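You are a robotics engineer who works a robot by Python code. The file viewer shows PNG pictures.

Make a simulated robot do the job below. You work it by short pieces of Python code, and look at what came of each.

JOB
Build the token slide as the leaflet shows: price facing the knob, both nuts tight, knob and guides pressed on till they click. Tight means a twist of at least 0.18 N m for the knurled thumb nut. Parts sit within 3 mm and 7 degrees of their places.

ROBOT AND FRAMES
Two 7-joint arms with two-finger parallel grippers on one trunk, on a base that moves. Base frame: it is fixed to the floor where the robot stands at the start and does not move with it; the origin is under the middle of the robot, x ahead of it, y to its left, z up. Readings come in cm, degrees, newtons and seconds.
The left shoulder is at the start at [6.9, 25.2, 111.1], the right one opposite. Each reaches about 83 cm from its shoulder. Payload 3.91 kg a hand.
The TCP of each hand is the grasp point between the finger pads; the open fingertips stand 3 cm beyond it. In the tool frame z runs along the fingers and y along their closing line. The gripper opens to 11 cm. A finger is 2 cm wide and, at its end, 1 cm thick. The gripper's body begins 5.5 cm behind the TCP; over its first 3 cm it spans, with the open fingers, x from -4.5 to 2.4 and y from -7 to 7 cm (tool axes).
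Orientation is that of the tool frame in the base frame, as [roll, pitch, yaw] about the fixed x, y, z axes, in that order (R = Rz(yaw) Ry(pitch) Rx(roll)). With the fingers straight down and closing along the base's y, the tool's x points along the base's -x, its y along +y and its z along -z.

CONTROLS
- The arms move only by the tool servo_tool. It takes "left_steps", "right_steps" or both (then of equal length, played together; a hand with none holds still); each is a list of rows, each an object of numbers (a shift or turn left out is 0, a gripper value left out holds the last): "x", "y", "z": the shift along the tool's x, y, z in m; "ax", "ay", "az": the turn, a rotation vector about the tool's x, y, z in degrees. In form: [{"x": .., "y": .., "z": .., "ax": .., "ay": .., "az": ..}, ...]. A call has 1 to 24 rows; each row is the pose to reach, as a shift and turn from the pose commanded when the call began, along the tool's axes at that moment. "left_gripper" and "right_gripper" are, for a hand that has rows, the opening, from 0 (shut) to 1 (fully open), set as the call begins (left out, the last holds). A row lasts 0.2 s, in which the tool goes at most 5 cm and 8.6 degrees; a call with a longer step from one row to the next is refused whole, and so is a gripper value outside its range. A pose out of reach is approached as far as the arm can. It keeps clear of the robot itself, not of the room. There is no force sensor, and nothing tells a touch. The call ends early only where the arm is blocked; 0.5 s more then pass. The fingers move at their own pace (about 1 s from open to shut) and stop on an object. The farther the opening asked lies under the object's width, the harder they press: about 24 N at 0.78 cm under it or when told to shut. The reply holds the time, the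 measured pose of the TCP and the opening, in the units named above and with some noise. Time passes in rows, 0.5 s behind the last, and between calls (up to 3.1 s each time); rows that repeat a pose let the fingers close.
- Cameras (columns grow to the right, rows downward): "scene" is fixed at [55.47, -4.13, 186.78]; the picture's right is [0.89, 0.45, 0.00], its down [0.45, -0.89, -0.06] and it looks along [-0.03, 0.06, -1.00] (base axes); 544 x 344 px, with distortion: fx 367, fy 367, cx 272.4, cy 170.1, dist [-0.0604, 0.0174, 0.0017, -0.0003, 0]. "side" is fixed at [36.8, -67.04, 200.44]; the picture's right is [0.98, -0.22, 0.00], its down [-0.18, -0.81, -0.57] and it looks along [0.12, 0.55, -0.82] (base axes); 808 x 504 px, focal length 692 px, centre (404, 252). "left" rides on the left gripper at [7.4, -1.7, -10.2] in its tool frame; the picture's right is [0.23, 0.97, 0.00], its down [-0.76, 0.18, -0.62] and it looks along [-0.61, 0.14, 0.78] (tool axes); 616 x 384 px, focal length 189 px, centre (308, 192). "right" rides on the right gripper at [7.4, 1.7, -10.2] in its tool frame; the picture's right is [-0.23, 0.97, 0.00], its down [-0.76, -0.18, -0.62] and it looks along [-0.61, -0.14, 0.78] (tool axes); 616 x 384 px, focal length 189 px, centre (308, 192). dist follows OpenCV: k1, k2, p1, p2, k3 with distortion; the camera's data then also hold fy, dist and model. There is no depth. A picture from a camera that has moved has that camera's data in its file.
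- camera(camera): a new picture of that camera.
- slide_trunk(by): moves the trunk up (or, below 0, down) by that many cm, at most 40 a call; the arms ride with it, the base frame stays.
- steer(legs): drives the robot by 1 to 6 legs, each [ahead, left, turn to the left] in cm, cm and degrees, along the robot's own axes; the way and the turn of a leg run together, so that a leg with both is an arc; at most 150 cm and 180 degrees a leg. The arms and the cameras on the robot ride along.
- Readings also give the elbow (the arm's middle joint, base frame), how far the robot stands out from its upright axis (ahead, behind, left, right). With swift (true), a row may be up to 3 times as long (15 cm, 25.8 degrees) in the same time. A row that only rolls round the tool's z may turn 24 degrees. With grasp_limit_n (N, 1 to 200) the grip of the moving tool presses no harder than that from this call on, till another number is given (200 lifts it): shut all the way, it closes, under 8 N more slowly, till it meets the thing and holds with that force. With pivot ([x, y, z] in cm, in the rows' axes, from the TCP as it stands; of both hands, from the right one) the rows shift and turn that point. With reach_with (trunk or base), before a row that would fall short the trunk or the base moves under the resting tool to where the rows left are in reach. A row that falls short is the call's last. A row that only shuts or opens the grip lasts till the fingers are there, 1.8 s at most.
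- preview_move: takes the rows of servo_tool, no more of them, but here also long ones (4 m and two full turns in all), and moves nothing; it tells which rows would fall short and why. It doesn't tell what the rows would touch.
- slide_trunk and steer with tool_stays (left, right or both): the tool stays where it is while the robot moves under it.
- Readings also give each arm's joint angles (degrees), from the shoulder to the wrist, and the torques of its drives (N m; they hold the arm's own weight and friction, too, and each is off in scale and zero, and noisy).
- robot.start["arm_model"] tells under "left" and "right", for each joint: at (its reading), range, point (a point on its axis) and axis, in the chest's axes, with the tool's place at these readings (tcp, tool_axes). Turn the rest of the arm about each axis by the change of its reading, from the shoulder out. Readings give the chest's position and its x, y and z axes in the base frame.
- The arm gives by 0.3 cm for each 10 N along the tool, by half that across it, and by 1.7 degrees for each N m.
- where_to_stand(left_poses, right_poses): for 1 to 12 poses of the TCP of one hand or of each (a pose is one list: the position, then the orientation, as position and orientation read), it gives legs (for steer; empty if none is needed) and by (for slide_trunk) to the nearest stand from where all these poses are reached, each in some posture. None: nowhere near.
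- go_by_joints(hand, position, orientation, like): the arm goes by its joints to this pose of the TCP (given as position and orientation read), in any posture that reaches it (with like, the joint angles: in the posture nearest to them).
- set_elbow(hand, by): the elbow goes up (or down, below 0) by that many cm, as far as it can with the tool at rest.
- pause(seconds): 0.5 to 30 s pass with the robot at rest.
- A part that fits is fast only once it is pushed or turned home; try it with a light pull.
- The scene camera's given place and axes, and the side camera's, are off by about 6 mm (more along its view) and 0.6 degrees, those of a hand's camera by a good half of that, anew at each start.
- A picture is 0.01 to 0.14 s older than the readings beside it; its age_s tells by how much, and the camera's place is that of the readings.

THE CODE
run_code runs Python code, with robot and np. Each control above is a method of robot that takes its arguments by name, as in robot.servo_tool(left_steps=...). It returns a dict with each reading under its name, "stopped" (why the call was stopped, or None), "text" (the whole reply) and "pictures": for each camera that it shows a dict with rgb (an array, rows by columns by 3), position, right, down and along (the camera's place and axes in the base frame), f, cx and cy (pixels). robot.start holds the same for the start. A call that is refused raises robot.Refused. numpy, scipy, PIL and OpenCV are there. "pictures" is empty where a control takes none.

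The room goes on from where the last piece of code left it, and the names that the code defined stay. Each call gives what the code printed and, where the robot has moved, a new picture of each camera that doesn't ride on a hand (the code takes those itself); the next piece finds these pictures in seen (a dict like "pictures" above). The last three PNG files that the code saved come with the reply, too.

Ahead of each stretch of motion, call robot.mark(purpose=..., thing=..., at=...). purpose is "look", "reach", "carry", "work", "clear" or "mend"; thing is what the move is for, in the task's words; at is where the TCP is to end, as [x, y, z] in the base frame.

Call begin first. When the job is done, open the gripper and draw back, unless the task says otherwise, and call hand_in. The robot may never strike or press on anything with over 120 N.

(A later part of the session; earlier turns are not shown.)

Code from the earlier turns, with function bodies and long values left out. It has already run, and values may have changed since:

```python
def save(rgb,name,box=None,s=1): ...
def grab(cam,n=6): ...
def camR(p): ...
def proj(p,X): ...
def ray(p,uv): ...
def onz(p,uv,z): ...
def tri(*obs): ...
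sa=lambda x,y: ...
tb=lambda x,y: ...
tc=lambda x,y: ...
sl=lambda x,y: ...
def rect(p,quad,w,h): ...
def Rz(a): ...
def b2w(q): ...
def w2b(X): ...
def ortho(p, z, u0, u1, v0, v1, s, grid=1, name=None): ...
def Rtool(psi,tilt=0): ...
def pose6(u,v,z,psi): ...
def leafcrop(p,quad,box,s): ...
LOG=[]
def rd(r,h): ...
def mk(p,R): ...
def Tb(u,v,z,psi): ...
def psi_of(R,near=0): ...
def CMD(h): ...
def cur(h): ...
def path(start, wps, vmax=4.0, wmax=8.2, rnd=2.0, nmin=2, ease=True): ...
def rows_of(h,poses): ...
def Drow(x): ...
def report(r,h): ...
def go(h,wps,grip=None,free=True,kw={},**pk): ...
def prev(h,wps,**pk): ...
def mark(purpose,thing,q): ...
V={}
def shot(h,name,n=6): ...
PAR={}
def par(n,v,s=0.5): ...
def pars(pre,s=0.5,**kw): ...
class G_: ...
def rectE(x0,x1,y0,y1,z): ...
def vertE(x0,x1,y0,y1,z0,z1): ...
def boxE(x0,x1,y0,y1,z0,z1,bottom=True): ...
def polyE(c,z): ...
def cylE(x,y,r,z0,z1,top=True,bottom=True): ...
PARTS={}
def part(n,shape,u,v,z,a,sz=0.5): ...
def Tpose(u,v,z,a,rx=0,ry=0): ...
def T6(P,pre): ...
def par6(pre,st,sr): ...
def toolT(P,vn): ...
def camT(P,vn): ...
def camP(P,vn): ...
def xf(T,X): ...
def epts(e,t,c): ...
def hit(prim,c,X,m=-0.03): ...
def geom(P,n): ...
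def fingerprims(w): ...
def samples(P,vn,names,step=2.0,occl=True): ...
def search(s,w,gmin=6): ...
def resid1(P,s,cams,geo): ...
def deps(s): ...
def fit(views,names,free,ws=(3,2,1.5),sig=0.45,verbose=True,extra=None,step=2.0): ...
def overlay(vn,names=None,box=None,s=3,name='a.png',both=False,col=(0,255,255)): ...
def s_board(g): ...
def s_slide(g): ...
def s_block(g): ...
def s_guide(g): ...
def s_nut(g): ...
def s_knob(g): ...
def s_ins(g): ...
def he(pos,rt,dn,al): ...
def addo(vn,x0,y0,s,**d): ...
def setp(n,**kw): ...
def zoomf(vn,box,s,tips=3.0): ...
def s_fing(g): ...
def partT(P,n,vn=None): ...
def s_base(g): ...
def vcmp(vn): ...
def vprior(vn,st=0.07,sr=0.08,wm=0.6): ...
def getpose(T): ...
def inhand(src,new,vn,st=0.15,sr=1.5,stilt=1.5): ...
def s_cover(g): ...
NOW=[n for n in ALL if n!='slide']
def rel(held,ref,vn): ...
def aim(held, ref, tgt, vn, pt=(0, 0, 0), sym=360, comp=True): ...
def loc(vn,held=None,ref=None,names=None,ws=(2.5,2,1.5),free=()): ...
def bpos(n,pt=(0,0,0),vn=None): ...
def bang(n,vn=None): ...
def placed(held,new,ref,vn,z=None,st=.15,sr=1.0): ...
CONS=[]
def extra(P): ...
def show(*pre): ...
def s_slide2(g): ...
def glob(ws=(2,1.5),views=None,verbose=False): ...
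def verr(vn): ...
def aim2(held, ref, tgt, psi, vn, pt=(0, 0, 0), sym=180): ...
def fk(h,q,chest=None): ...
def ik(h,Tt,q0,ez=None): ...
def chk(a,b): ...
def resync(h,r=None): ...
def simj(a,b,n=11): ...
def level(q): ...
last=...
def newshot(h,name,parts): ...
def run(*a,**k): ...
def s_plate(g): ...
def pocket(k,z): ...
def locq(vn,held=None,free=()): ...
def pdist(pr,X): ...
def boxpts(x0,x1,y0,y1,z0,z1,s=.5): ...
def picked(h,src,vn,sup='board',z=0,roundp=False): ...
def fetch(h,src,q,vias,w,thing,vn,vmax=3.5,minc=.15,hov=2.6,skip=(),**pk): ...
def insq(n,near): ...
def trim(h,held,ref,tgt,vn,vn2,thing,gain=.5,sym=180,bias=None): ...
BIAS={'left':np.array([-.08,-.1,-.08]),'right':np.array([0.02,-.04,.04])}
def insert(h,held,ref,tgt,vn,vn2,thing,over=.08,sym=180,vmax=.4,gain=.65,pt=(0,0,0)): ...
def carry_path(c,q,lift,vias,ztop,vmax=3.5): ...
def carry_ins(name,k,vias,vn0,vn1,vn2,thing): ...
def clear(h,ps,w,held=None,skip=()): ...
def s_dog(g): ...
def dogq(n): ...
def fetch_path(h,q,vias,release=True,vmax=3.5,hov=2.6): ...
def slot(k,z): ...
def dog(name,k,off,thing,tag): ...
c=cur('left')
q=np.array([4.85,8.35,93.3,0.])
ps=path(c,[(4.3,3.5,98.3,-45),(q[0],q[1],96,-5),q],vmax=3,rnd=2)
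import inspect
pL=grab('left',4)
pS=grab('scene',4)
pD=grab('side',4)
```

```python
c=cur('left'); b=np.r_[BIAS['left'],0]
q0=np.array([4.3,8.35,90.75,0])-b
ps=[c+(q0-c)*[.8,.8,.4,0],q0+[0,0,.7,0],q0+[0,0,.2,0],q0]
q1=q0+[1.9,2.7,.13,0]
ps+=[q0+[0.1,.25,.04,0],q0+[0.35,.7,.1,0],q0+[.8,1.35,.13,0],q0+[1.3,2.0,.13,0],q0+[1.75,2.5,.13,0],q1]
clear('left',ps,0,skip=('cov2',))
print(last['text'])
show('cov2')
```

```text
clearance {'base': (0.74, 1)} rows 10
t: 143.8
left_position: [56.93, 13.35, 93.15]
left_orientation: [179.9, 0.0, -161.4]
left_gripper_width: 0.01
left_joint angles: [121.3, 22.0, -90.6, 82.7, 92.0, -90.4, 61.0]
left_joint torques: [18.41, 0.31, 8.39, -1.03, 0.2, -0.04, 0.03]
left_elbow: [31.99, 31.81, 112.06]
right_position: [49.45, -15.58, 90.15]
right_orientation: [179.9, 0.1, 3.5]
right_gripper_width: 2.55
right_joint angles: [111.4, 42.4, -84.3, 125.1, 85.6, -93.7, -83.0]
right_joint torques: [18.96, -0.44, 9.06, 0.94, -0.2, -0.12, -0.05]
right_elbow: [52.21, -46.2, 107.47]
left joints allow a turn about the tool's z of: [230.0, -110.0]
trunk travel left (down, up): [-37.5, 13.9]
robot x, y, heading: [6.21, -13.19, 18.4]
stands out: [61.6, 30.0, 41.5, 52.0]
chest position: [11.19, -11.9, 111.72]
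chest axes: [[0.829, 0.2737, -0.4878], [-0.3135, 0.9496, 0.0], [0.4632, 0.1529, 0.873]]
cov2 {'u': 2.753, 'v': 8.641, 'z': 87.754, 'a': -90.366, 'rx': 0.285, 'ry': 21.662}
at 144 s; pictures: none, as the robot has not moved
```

```python
mark('mend','green cover',q1)
run(left=ps,free=False)
newshot('left','L26',NOW)
save(V['L26']['rgb'],'a.png',s=2)
print(last['left_joint torques'])
```

```text
left t 146.1 cmd [ 6.28 11.15 90.96  0.  ] err [-0.27 -0.18  0.2 ] rot [-0.   0.1 -0. ] w 0.01 
   q [118.9, 24.4, -90.8, 81.1, 90.0, -89.0, 56.8] tq [16.92, 1.74, 7.32, -1.21, -0.12, -0.21, 0.04] elb [-13.  35. 111.]
[16.92, 1.74, 7.32, -1.21, -0.12, -0.21, 0.04]
at 146 s; pictures: scene, side, a.png
```

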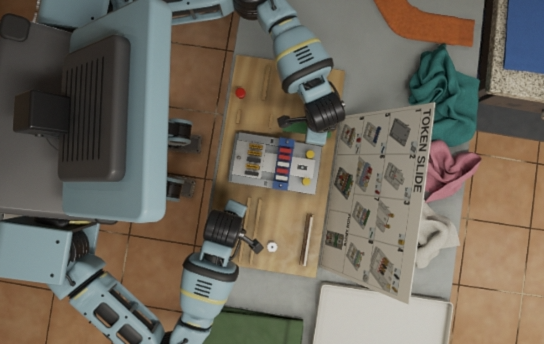

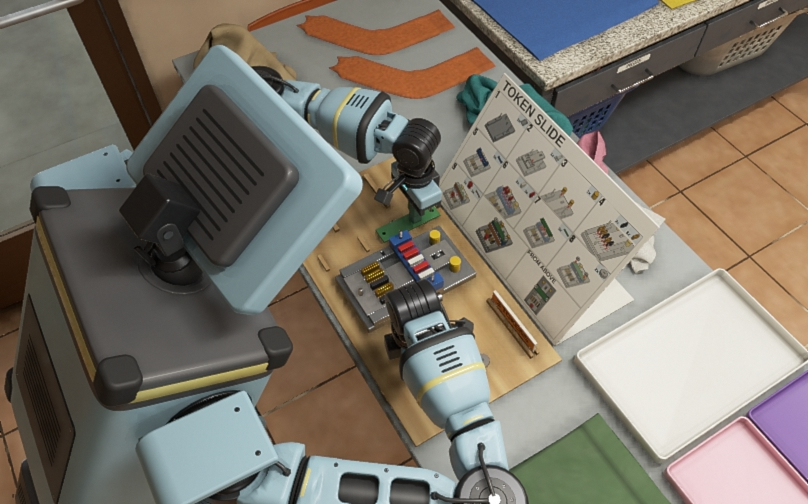

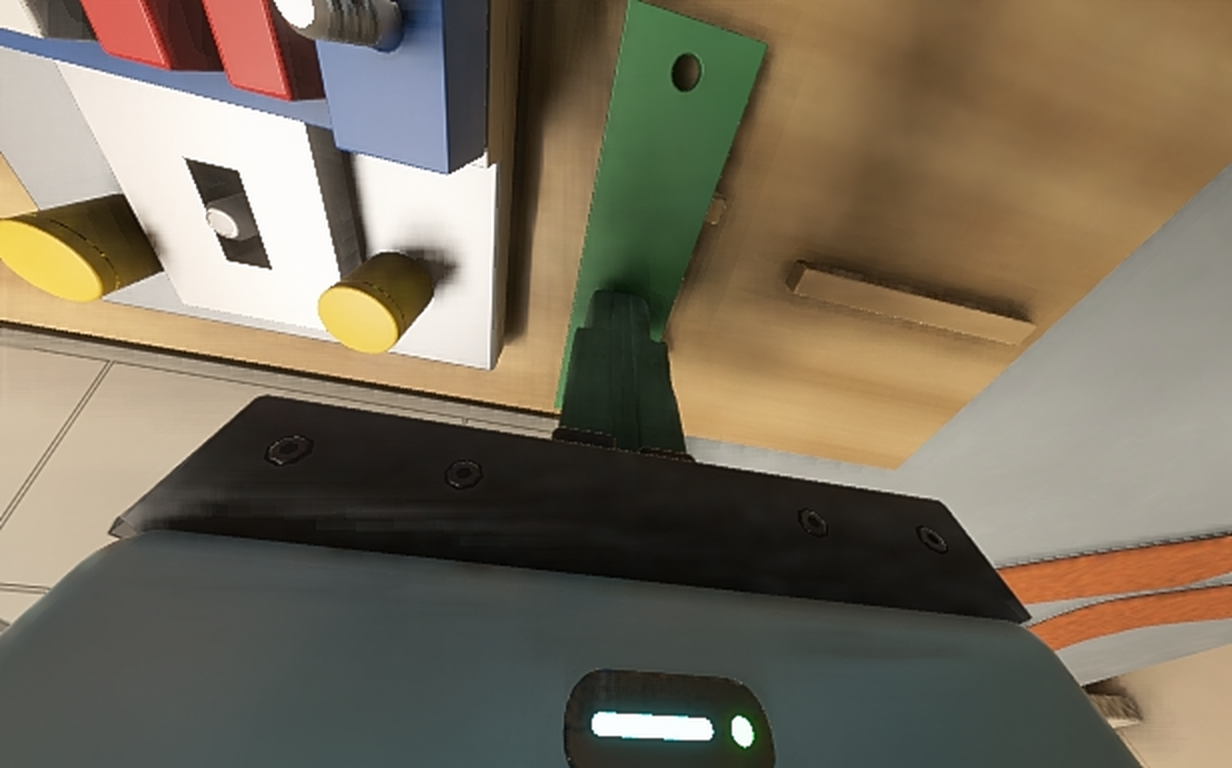

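```python
print(PARTS['cov2'], PARTS['cover'], PARTS['coverH'])
PARTS['cov3']=dict(PARTS['cov2'])
pars('cov3',.6,u=4.5,v=11.2); par('cov3.z',88.08,.08); par('cov3.a',-90.4,4); pars('cov3',1.0,rx=0,ry=0)
NOW.remove('cov2'); NOW.append('cov3')
V['L26']['parts']=list(NOW)
fit(['L26'],['base','blockP','g1P','g2P','slideP','d1P','d2P','board'],['vL26'],ws=(4,2.5,2,1.5),verbose=False); print(verr('L26'))
overlay('L26',s=2,name='a.png')
fit(['L26'],NOW,['vL26','cov3'],ws=(8,5,3,2,1.5),verbose=False); show('cov3'); print(verr('L26'))
overlay('L26',s=2,name='b.png')
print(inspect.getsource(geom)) 
```

```text
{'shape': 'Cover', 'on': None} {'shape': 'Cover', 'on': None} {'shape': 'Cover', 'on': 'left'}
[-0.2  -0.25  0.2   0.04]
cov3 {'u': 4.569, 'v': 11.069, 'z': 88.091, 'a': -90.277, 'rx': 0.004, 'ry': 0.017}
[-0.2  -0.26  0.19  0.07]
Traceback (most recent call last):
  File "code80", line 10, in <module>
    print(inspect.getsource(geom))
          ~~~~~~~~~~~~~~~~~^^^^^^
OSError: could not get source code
at 146 s; pictures: a.png, b.png
```

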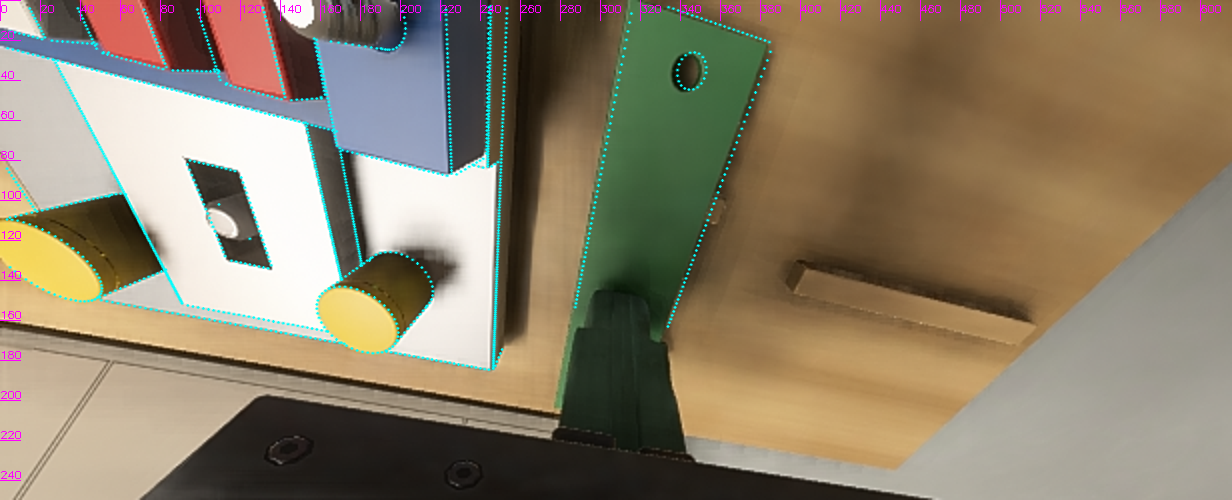

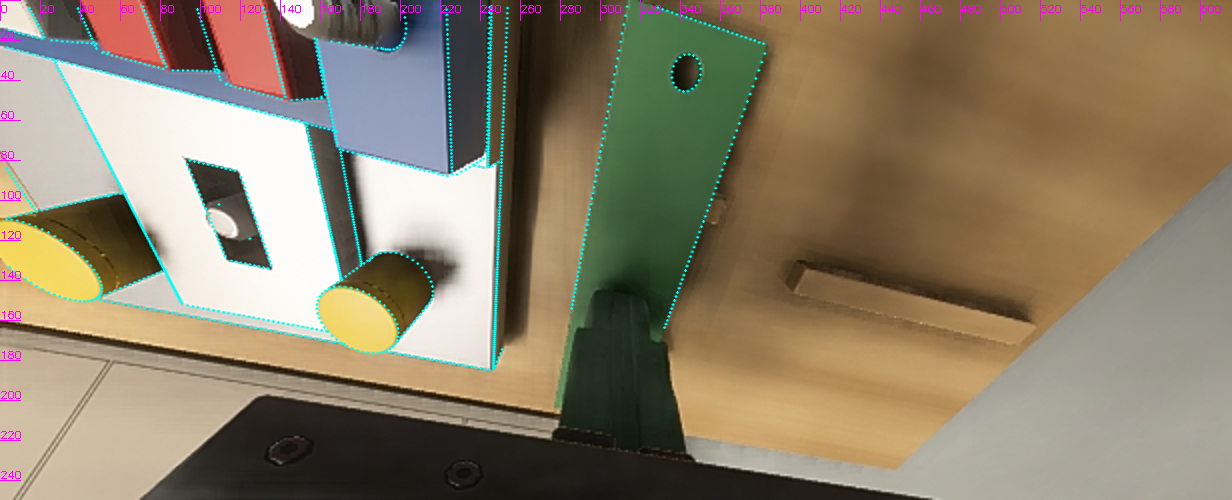

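```python
show('coverH'); print(w2b(toolT(PAR,'L23')[:3,3]), V['L23']['w'])
for r in LOG[-7:]:
    print(r['t'], w2b(np.array(r['left_position'])).round(2), r['left_gripper_width'], r['left_joint torques'])
save(V['L23']['rgb'],'a.png',box=(200,40,440,260),s=5)
print([k for k in V if k.startswith('L2')])
print({k:round(v,3) for k,v in PAR.items() if k.startswith('Fin') or k.startswith('Cover')})
```

```text
coverH {'u': -0.005, 'v': -0.021, 'z': -2.313, 'a': -89.946, 'rx': -0.033, 'ry': -0.012}
[ 4.93 11.43 90.4 ] 3.5
132.6 [ 4.89 21.5  97.91] 4.95 [17.92, 0.36, 8.7, -1.25, 0.24, -0.1, 0.1]
133.1 [ 4.9  21.5  97.91] 4.95 [17.71, 0.19, 8.82, -1.09, 0.21, -0.08, 0.1]
136.4 [ 5.02 11.46 90.33] 4.75 [18.4, 0.44, 8.71, -0.87, 0.19, -0.1, 0.03]
137.2 [ 5.03 11.45 90.34] 3.5 [18.86, 0.07, 8.62, -0.54, 0.23, -0.11, 0.06]
140.7 [-0.55  0.13 97.89] 0.01 [17.87, 1.43, 8.78, -1.16, 0.17, -0.03, 0.11]
143.8 [ 4.81  8.36 93.15] 0.01 [18.41, 0.31, 8.39, -1.03, 0.2, -0.04, 0.03]
146.1 [ 6.01 10.97 91.16] 0.01 [16.92, 1.74, 7.32, -1.21, -0.12, -0.21, 0.04]
['L2', 'L20', 'L21', 'L22', 'L23', 'L24', 'L25', 'L26']
{'Cover.w': 1.787, 'Cover.l': 6.684, 'Cover.t': 0.4, 'Cover.hy': 5.702, 'Cover.hr': 0.37}
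at 146 s; pictures: a.png
```

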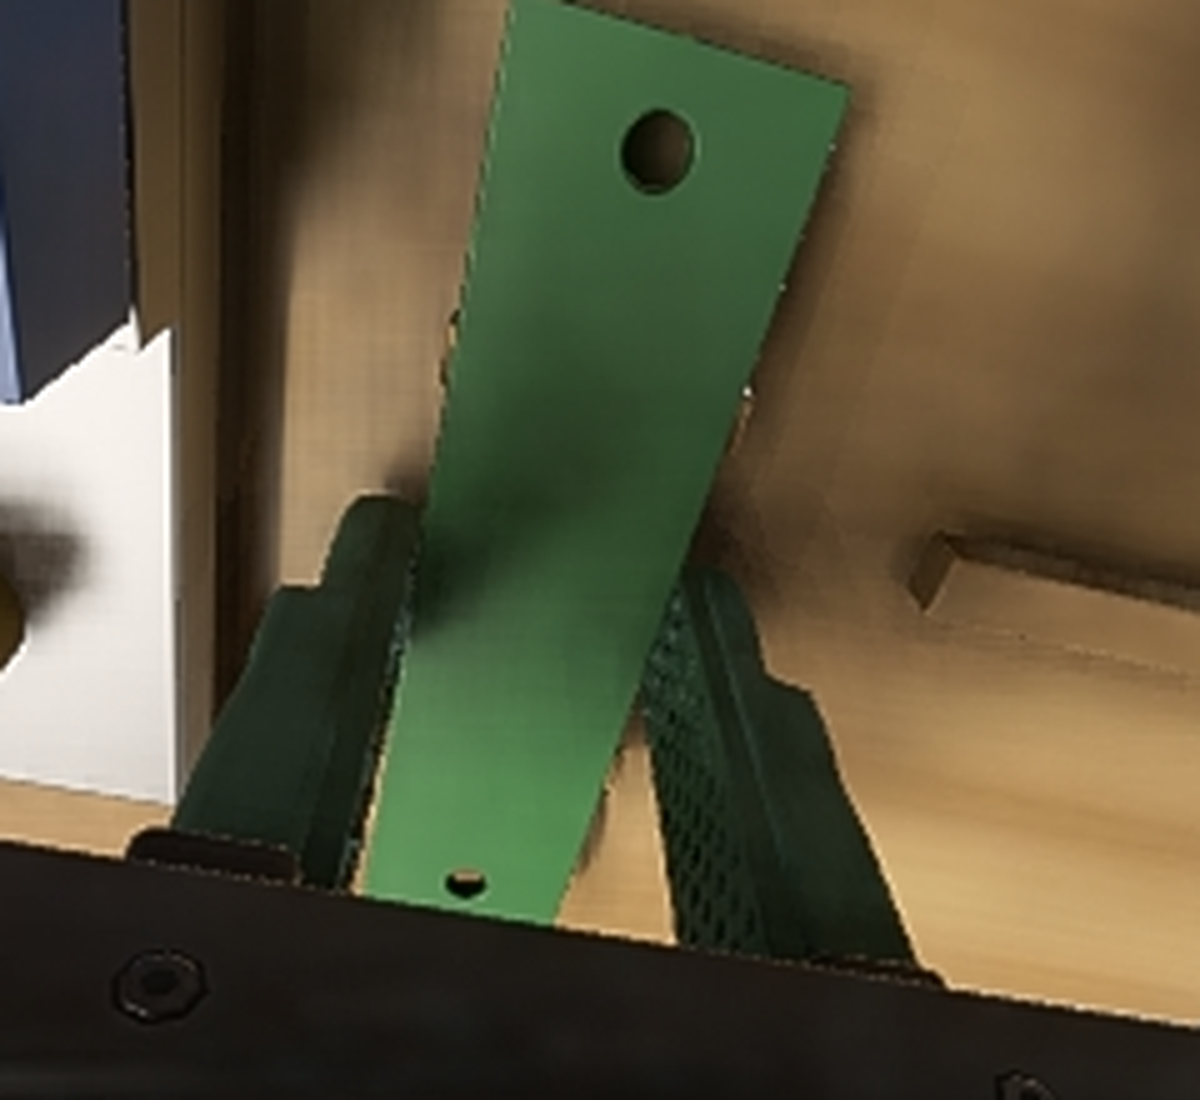

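```python
b=np.r_[BIAS['left'],0]
qg=np.array([PAR['cov3.u'],PAR['cov3.v'],90.14,-0.3])-b
c=cur('left')
mark('mend','green cover',qg)
run(left=[c+[-.1,-.05,.55,0],c+[-.55,0,.95,0]],free=True)
c=cur('left')
ps=[np.r_[(c+qg)[:2]/2,c[2]+.05,-.1],np.r_[qg[:2],c[2]+.05,qg[3]],np.r_[qg[:2],c[2]-.05,qg[3]],np.r_[qg[:2],c[2]-.25,qg[3]],qg+[0,0,.9,0],qg+[0,0,.35,0],qg+[0,0,.08,0],qg]
clear('left',ps,4.6,skip=('cov3',))
run(left=ps,lg=4.6,free=True)
newshot('left','L27',NOW)
fit(['L27'],NOW,['vL27','cov3'],ws=(3,2,1.5),verbose=False); show('cov3'); print(verr('L27'), w2b(toolT(PAR,'L27')[:3,3]))
overlay('L27',s=2,name='a.png')
```

```text
left t 146.9 cmd [ 5.73 11.15 91.91  0.  ] err [-0.08 -0.14 -0.04] rot [ 0.1  0.1 -0. ] w 0.01 
   q [119.5, 25.0, -90.4, 82.5, 90.3, -89.8, 57.7] tq [18.83, 1.02, 8.57, -0.39, 0.23, -0.09, 0.09] elb [-13.  35. 111.]
clearance {'base': (0.85, 7)} rows 8
left t 148.7 cmd [ 4.65 11.17 90.22 -0.3 ] err [-0.12 -0.2  -0.13] rot [-0.  -0.  -0.2] w 4.55 
   q [118.0, 26.1, -91.8, 85.5, 89.3, -87.8, 59.2] tq [18.33, 0.18, 8.81, -0.7, 0.15, -0.01, 0.07] elb [-14.  36. 111.]
cov3 {'u': 4.574, 'v': 11.122, 'z': 88.162, 'a': -90.248, 'rx': 0.713, 'ry': -0.064}
[-0.12 -0.16 -0.03 -0.12] [ 4.53 11.01 90.19]
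at 149 s; pictures: scene, side, a.png
```

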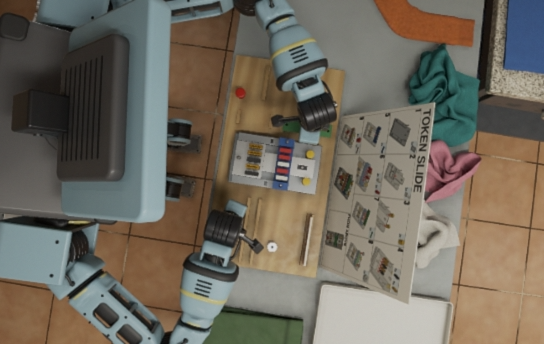

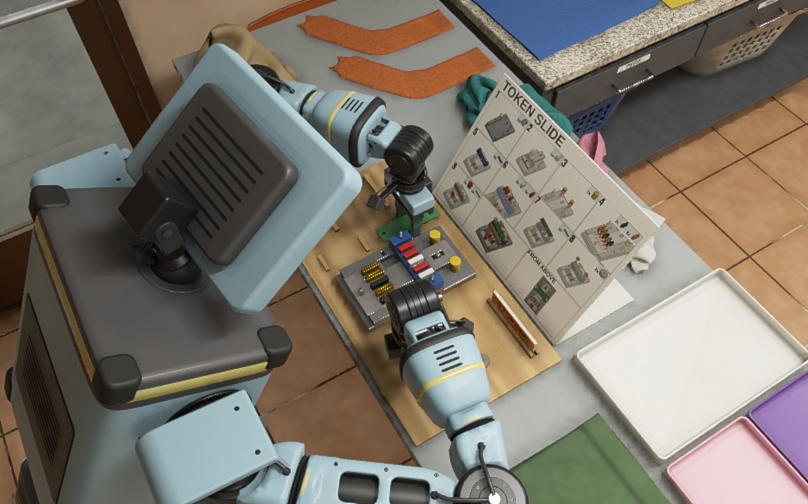

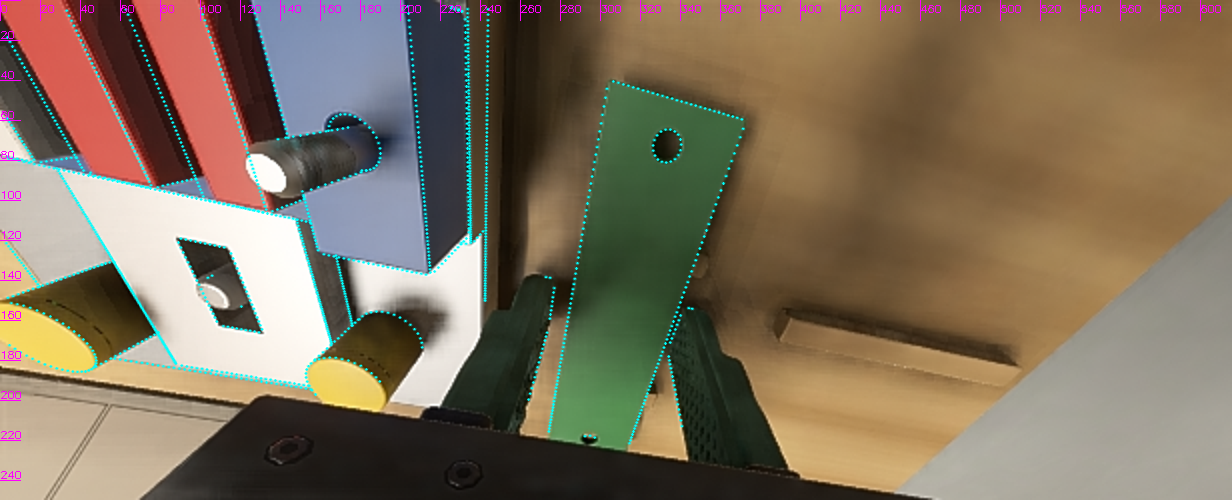

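```python
c=cur('left')
run(left=[c],lg=0,free=False,grasp_limit_n=6)
print(last['text'])
```

```text
left t 149.9 cmd [ 4.65 11.17 90.22 -0.3 ] err [-0.12 -0.2  -0.13] rot [-0.  -0.  -0.2] w 3.56 
   q [118.0, 26.1, -91.8, 85.5, 89.3, -87.8, 59.2] tq [18.78, 0.19, 8.57, -0.72, 0.22, -0.16, 0.06] elb [-14.  36. 111.]
t: 149.9
left_position: [55.83, 15.74, 90.09]
left_orientation: [180.0, 0.0, -162.1]
left_gripper_width: 3.56
left_joint angles: [118.0, 26.1, -91.8, 85.5, 89.3, -87.8, 59.2]
left_joint torques: [18.78, 0.19, 8.57, -0.72, 0.22, -0.16, 0.06]
left_elbow: [30.76, 33.58, 110.52]
right_position: [49.46, -15.57, 90.15]
right_orientation: [-180.0, 0.1, 3.5]
right_gripper_width: 2.55
right_joint angles: [111.0, 42.4, -84.5, 124.9, 85.3, -93.4, -83.1]
right_joint torques: [19.44, -0.73, 9.08, 1.07, -0.12, -0.24, -0.02]
right_elbow: [52.04, -46.21, 107.86]
left joints allow a turn about the tool's z of: [230.0, -110.0]
trunk travel left (down, up): [-37.5, 13.9]
robot x, y, heading: [6.21, -13.19, 18.4]
stands out: [61.4, 30.0, 43.8, 52.0]
chest position: [11.29, -11.83, 111.91]
chest axes: [[0.8304, 0.2742, -0.485], [-0.3135, 0.9496, 0.0], [0.4606, 0.152, 0.8745]]
at 150 s; pictures: scene, side
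```

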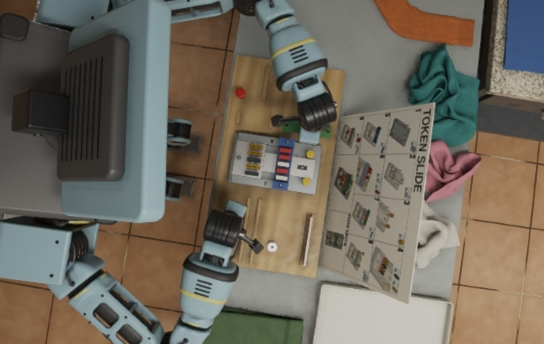

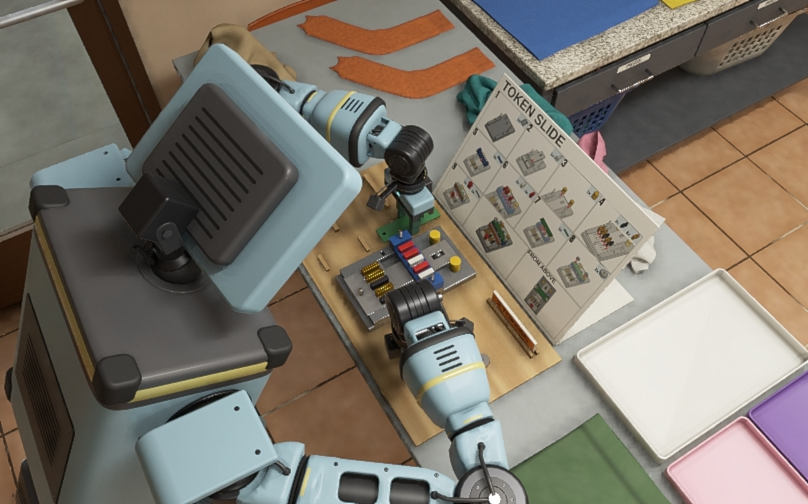

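```python
print(CONS[-3:])
picked('left','cov3','L28',sup='board',z=CONS[[c_[0] for c_ in CONS].index('coverH')][3])
c=cur('left')
mark('mend','green cover',c+[0,0,1.2,0])
run(left=[c+[0,0,.25,0],c+[0,0,.75,0],c+[0,0,1.2,0]],free=True)
p=grab('left',4); save(np.hstack([V['L28']['rgb'][20:240,220:420],p['rgb'][20:240,220:420]]),'a.png',s=3.5)
```

```text
[('d5H', 'board', 'R27a', np.float64(2.3978220071642085)), ('coverH', 'board', 'L23', np.float64(1.1479567717888841)), ('n1H', 'board', 'R28', 0)]
cov3H {'u': 0.044, 'v': -0.009, 'z': -2.103, 'a': -90.005}
L28 verr [-0.12 -0.17 -0.03 -0.12] rel [  7.23  10.91   1.15 -90.44  -0.19   0.06]
left t 150.9 cmd [ 4.65 11.17 91.42 -0.3 ] err [-0.12 -0.2  -0.16] rot [-0.  -0.  -0.2] w 3.56 
   q [118.9, 26.2, -91.1, 85.7, 90.0, -88.9, 59.2] tq [19.15, 0.38, 9.2, -1.09, 0.28, -0.18, 0.02] elb [-13.  36. 111.]
at 151 s; pictures: scene, side, a.png
```

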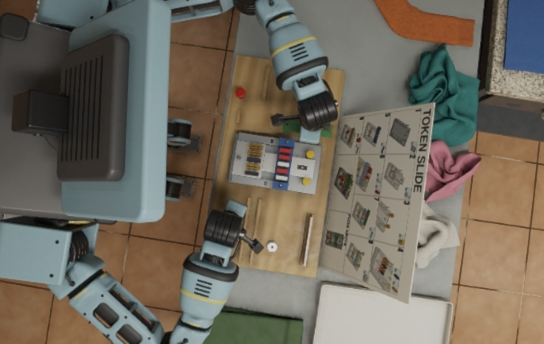

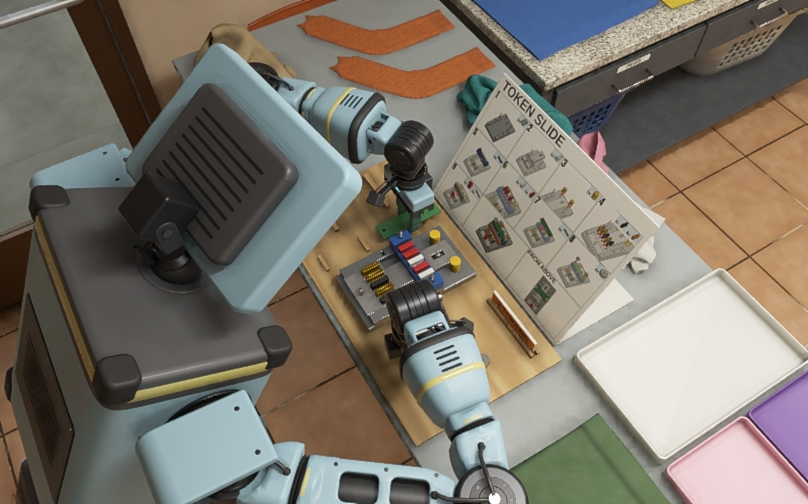

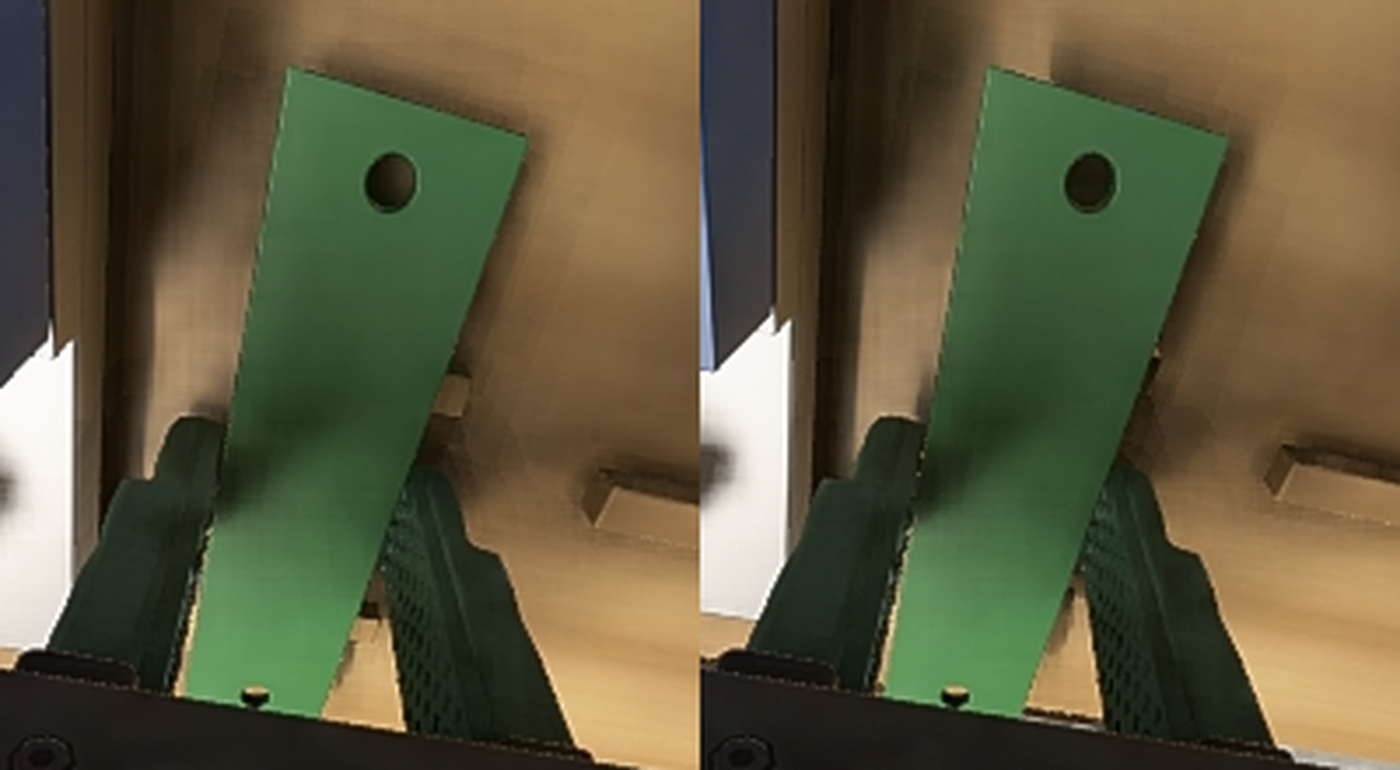

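```python
b=np.r_[BIAS['left'],0]
q=aim2('cov3H','base',(0,0,6.6,0),-90,'L28')-b; print(q)
c=cur('left')
ps=path(c,[(c[0],c[1]-.1,95.3,-12),(c[0]-1,c[1]-1.5,98.4,-35),(q[0]+.3,q[1]+.8,98.4,q[3]+4),q],vmax=2.4,wmax=7.5,rnd=2.0)
ps.append(q)
if clear('left',ps,3.56,held='cov3H')>.25:
    mark('carry','green cover',q)
    run(left=ps)
    newshot('left','L29',NOW+['cov3H']); locq('L29'); print(rel('cov3H','base','L29'))
    overlay('L29',s=2,name='a.png')
```

```text
[ -0.31   0.19  97.56 -90.02]
clearance {'base': (0.28, 13)} rows 15
left t 154.2 cmd [ -0.31   0.19  97.56 -90.02] err [ 0.02 -0.02 -0.04] rot [-0.    0.    0.02] w 3.56 
   q [123.7, 13.1, -86.6, 86.3, 94.2, -94.8, -16.2] tq [17.88, 0.2, 8.67, -1.72, 0.08, -0.04, 0.13] elb [-12.  28. 114.]
L29 verr [-0.04 -0.07 -0.03  0.05]
[   0.04    0.03    6.65 -179.95    0.01    0.07]
at 154 s; pictures: scene, side, a.png
```

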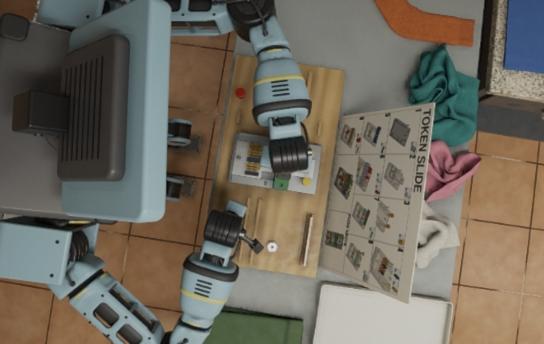

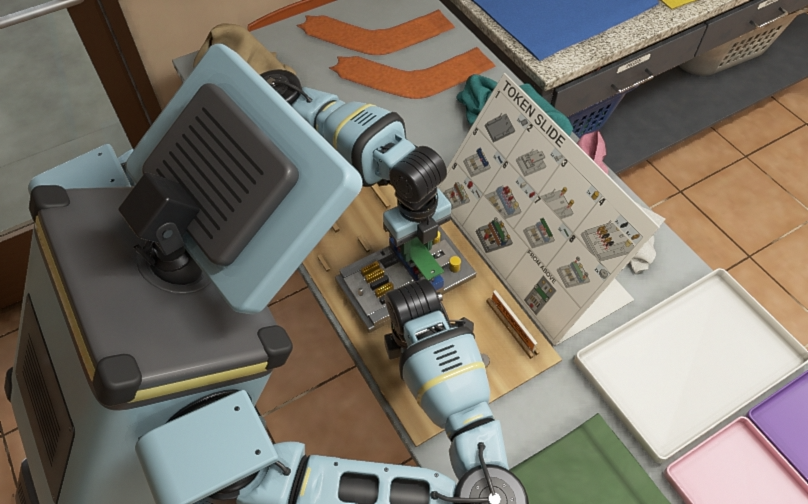

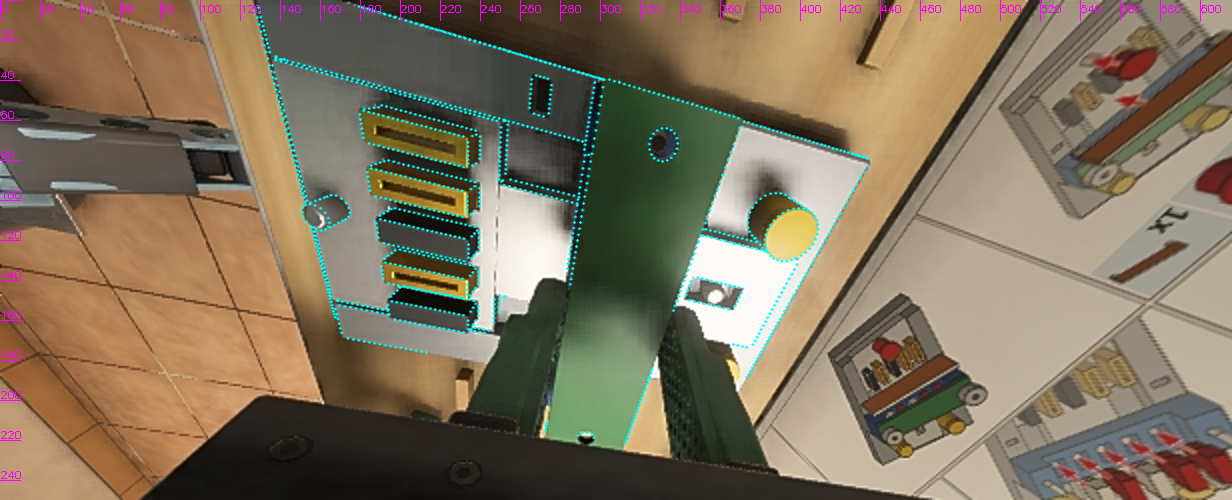

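```python
overlay('L29',box=(312,52,352,92),s=14,name='b.png',both=True)
e=insert('left','cov3H','base',(0,0,5.55,0),'L29','L30','green cover',over=0,vmax=.25)
overlay('L30',box=(230,20,430,240),s=3.5,name='a.png',both=True)
```

```text
left t 156.0 cmd [ -0.34   0.17  96.51 -90.07] err [-0.01 -0.11 -0.09] rot [0.1  0.1  0.17] w 3.56 
   q [122.6, 13.1, -87.1, 86.7, 93.3, -94.0, -15.9] tq [18.18, 1.32, 8.74, -1.25, 0.17, -0.04, 0.04] elb [-12.  28. 113.]
L30 verr [-0.08 -0.11 -0.13  0.22]
rel [  -0.03   -0.03    5.5  -179.83    0.04    0.09] tgt [0.   0.   5.55]
at 156 s; pictures: scene, side, b.png, a.png
```

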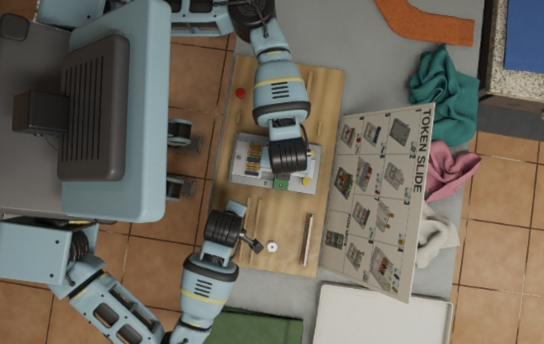

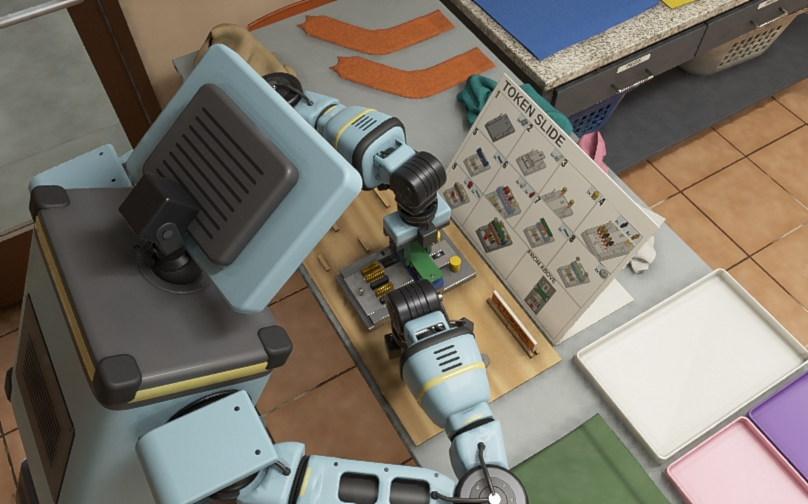

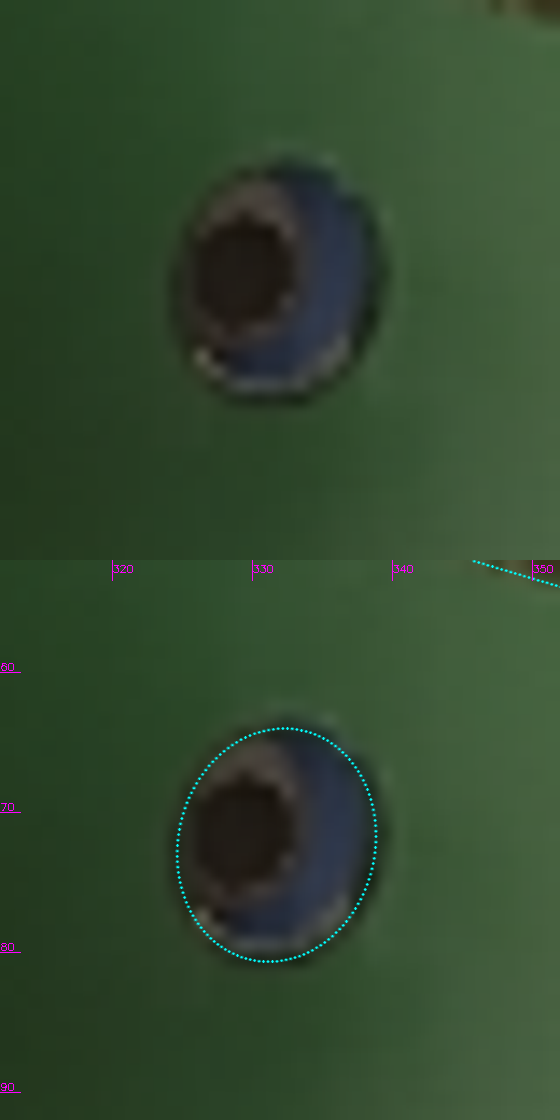

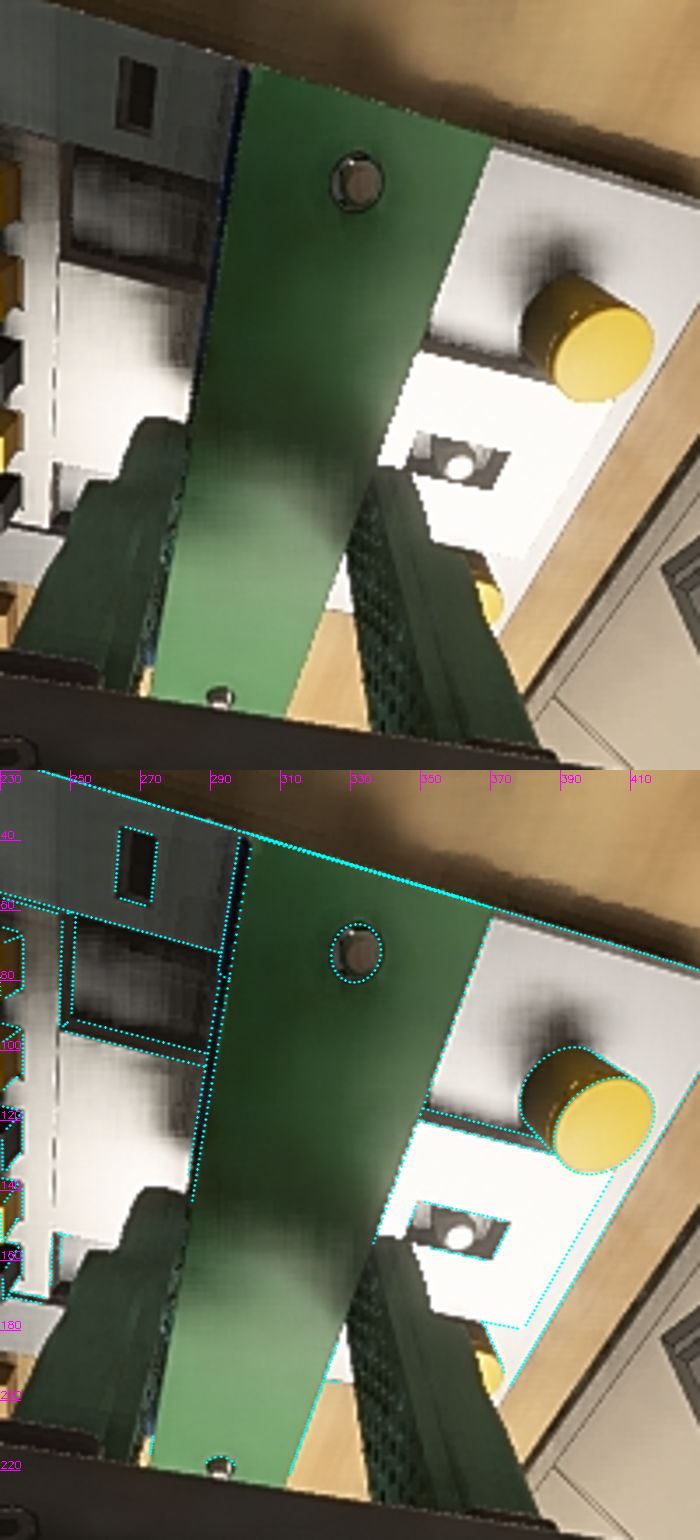

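```python
c=cur('left'); clear('left',[c+[0,0,-1.3,0]],3.56); clear('left',[c+[0,0,-1.3,0]],4.6)
e=insert('left','cov3H','base',(0,0,4.24,0),'L30','L31','green cover',over=.03,vmax=.45)
overlay('L31',box=(230,20,430,240),s=3.5,name='a.png',both=True)
```

```text
clearance {'blockP': (0.71, 0), 'd3P': (0.19, 0), 'd4P': (0.19, 0), 'd1P': (0.5, 0)} rows 1
clearance {'blockP': (0.73, 0), 'd3P': (0.67, 0), 'd4P': (0.71, 0), 'd1P': (0.82, 0)} rows 1
left t 157.4 cmd [ -0.32   0.2   95.17 -90.24] err [-0.12 -0.05 -0.  ] rot [ 0.1   0.1  -0.06] w 3.57 
   q [121.4, 13.2, -87.6, 86.9, 92.2, -93.1, -16.4] tq [17.77, 1.41, 8.68, -0.53, 0.15, -0.02, 0.08] elb [-12.  29. 113.]
L31 verr [-0.02 -0.1   0.03 -0.1 ]
rel [  0.06   0.     4.32 179.68  -0.04   0.02] tgt [0.   0.   4.24]
at 157 s; pictures: scene, side, a.png
```

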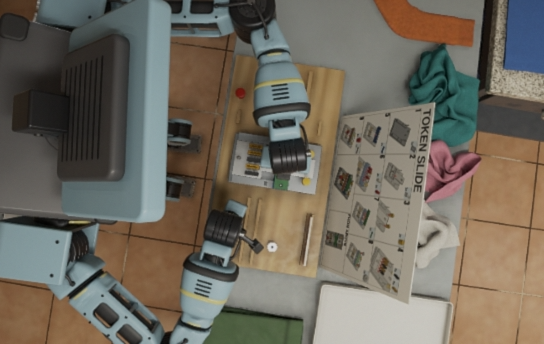

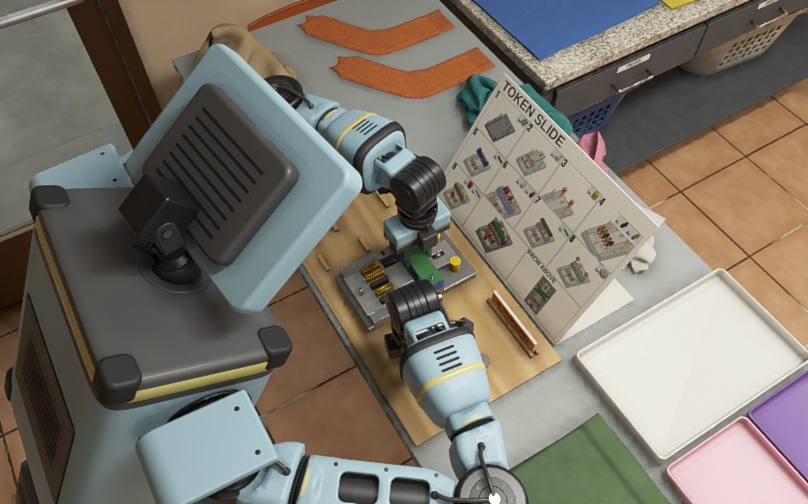

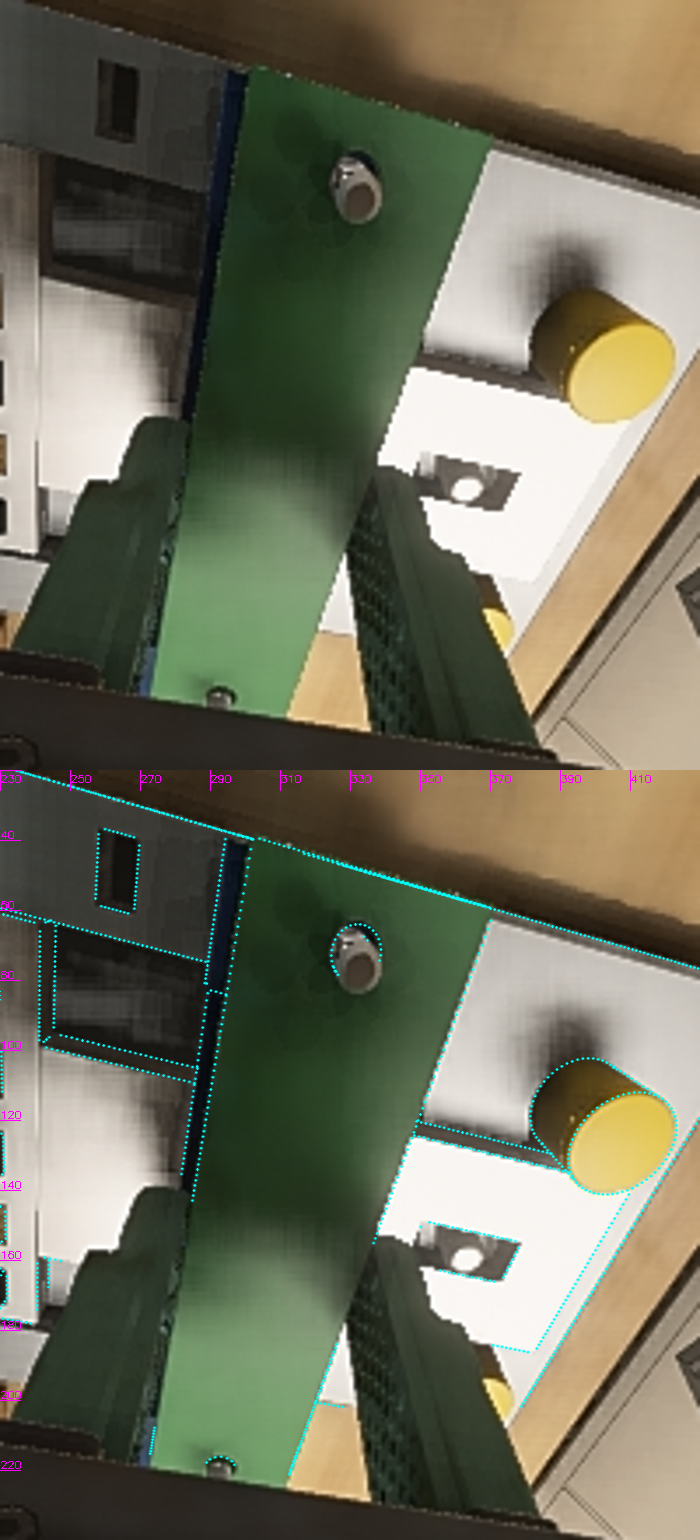

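```python
placed('cov3H','covP','base','L31',z=4.3)
print(bpos('base',(0,-5.69,5.8)),bpos('base',(0,5.69,5.8)))
qR=aim2('n1H','base',(0,-5.69,6.25,None),236,'R28')-np.r_[BIAS['right'],0]; print(qR)
cR=cur('right'); cL=cur('left')
wR=[(cR[0],cR[1],93.5,172),(cR[0]+2,cR[1]+1.5,99.2,192),(qR[0]-.6,qR[1]-.8,99.2,qR[3]-3),qR]
psR=path(cR,wR,vmax=3.0,wmax=6,rnd=2.5); psR.append(qR)
clear('right',psR,2.55,held='n1H'); prev('right',wR,vmax=3.0,wmax=6,rnd=2.5)
qL=np.array([-14.9,24.5,98,0.])
wL=[(cL[0],cL[1],99.3,cL[3]),(-3,7,100,-62),qL]
psL=[cL,cL]+path(cL,wL,vmax=4,rnd=2.)
clear('left',psL,4.6,skip=('covP',)); prev('left',wL,vmax=4,rnd=2.)
n=max(len(psL),len(psR)); print(len(psL),len(psR))
psR2=[cR]*3+psR
print([round(float(np.linalg.norm((psL[min(i,len(psL)-1)]-psR2[min(i,len(psR2)-1)])[:2])),1) for i in range(len(psR2))])
show('n1H'); print({k:round(v,3) for k,v in PAR.items() if k.startswith('Nut') or k.startswith('Base')})
```

```text
[-0.41 -5.64 94.58] [-0.4   5.74 94.58]
[ -0.46  -5.65  98.28 236.  ]
clearance {'base': (0.22, 13)} rows 15
right hand would fall short: row 12, 13, 14 (row 12: the arm would meet the other arm; short by 0.4 cm and 1.0 degrees; the last pose is in reach with the trunk moved by -10.0 cm; with reach_with the robot looks for a place from which the rows are in reach)
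clearance {'blockP': (1.19, 2), 'd3P': (0.64, 2), 'd4P': (0.7, 2), 'd1P': (0.82, 2)} rows 16
every row is in reach
16 15
[20.2, 20.2, 20.2, 21.1, 22.1, 22.9, 23.9, 24.8, 25.7, 26.6, 27.7, 29.0, 30.5, 32.1, 33.4, 33.7, 33.4, 33.4]
n1H {'u': -0.016, 'v': 0.003, 'z': -3.276}
{'Base.x0': -14.039, 'Base.x1': 9.553, 'Base.w': 6.664, 'Base.t': 1.8, 'Base.wi': 4.708, 'Base.r0': -12.961, 'Base.r1': 2.179, 'Base.rh': 1.396, 'Base.sy': 5.69, 'Base.sr': 0.288, 'Base.sh': 5.6, 'Base.gx': 6.502, 'Base.gy': 3.624, 'Base.gr': 0.36, 'Base.gh': 1.7, 'Base.px': -3.987, 'Base.pl': 0.347, 'Base.py': 5.692, 'Base.pw': 0.55, 'Base.cx': 5.067, 'Base.cr': 0.463, 'Base.ch': 1.4, 'Nut.r': 1.267, 'Nut.h': 1.467, 'Nut.hr': 0.305}
at 157 s; pictures: scene, side
```

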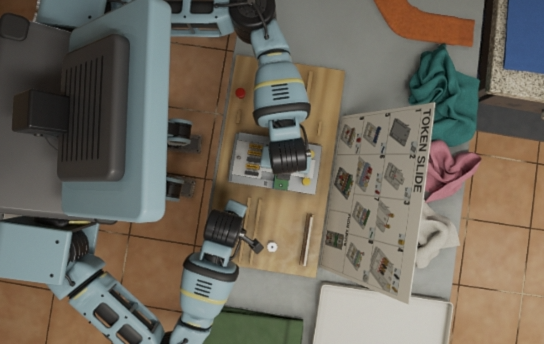

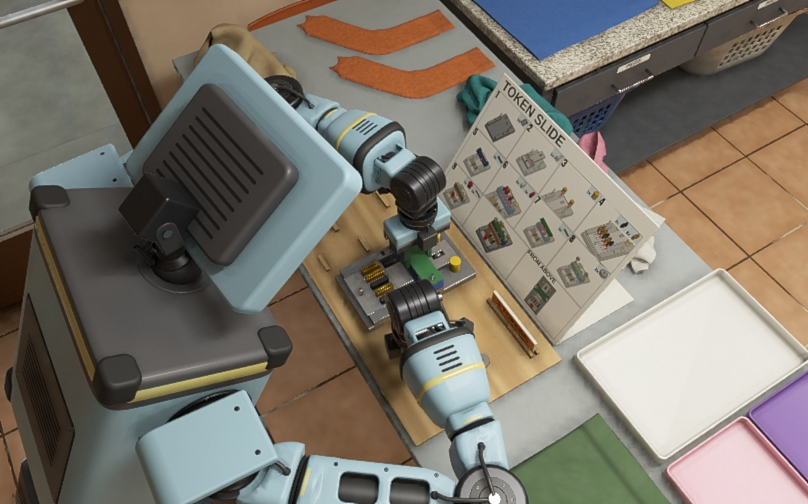

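```python
mark('clear','green cover',qL)
run(left=psL,lg=4.6,grasp_limit_n=200)
prev('right',wR,vmax=3.0,wmax=6,rnd=2.5)
mark('carry','thumb nut',qR)
run(right=psR)
newshot('right','R29',NOW+['n1H']); locq('R29'); print(rel('n1H','base','R29'))
overlay('R29',s=2,name='a.png')
overlay('R29',box=(250,90,370,200),s=6,name='b.png',both=True)
print(last['text'])
```

```text
left t 161.2 cmd [-14.9  24.5  98.    0. ] err [-0.09 -0.1  -0.3 ] rot [-0.2 -0.3  0.3] w 4.57 
   q [126.8, 63.5, -85.9, 134.6, 100.1, -95.1, 72.0] tq [11.23, -0.22, 7.77, -1.96, 0.31, -0.14, 0.02] elb [-27.  52. 113.]
every row is in reach
right t 164.4 cmd [ -0.46  -5.65  98.28 236.  ] err [-0.12 -0.08 -0.09] rot [ 0.06  0.08 -0.1 ] w 2.55 
   q [119.7, 17.7, -80.3, 90.4, 90.8, -99.9, -163.1] tq [24.76, -1.13, 10.02, 1.01, -0.17, -0.22, 0.03] elb [-12. -33. 112.]
R29 verr [-0.02 -0.01 -0.05 -0.12]
[-0.06 -5.69  6.17 70.85  0.08 -0.07]
t: 164.4
left_position: [33.11, 22.34, 97.82]
left_orientation: [-179.8, 0.2, -161.6]
left_gripper_width: 4.57
left_joint angles: [126.5, 63.6, -86.1, 134.4, 99.8, -95.0, 71.7]
left_joint torques: [10.44, -0.08, 7.29, -1.96, 0.16, -0.04, 0.07]
left_elbow: [12.34, 44.83, 113.61]
right_position: [56.26, -1.72, 98.19]
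right_orientation: [-179.9, 0.0, 74.3]
right_gripper_width: 2.55
right_joint angles: [119.7, 17.7, -80.3, 90.4, 90.8, -99.9, -163.1]
right_joint torques: [24.76, -1.13, 10.02, 1.01, -0.17, -0.22, 0.03]
right_elbow: [53.83, -31.77, 112.14]
right joints allow a turn about the tool's z of: [330.0, 0.0]
trunk travel left (down, up): [-37.5, 13.9]
robot x, y, heading: [6.21, -13.19, 18.4]
stands out: [59.4, 30.0, 60.0, 39.1]
chest position: [11.12, -11.87, 111.9]
chest axes: [[0.8306, 0.2742, -0.4847], [-0.3135, 0.9496, 0.0], [0.4603, 0.152, 0.8747]]
at 164 s; pictures: scene, side, a.png, b.png
```

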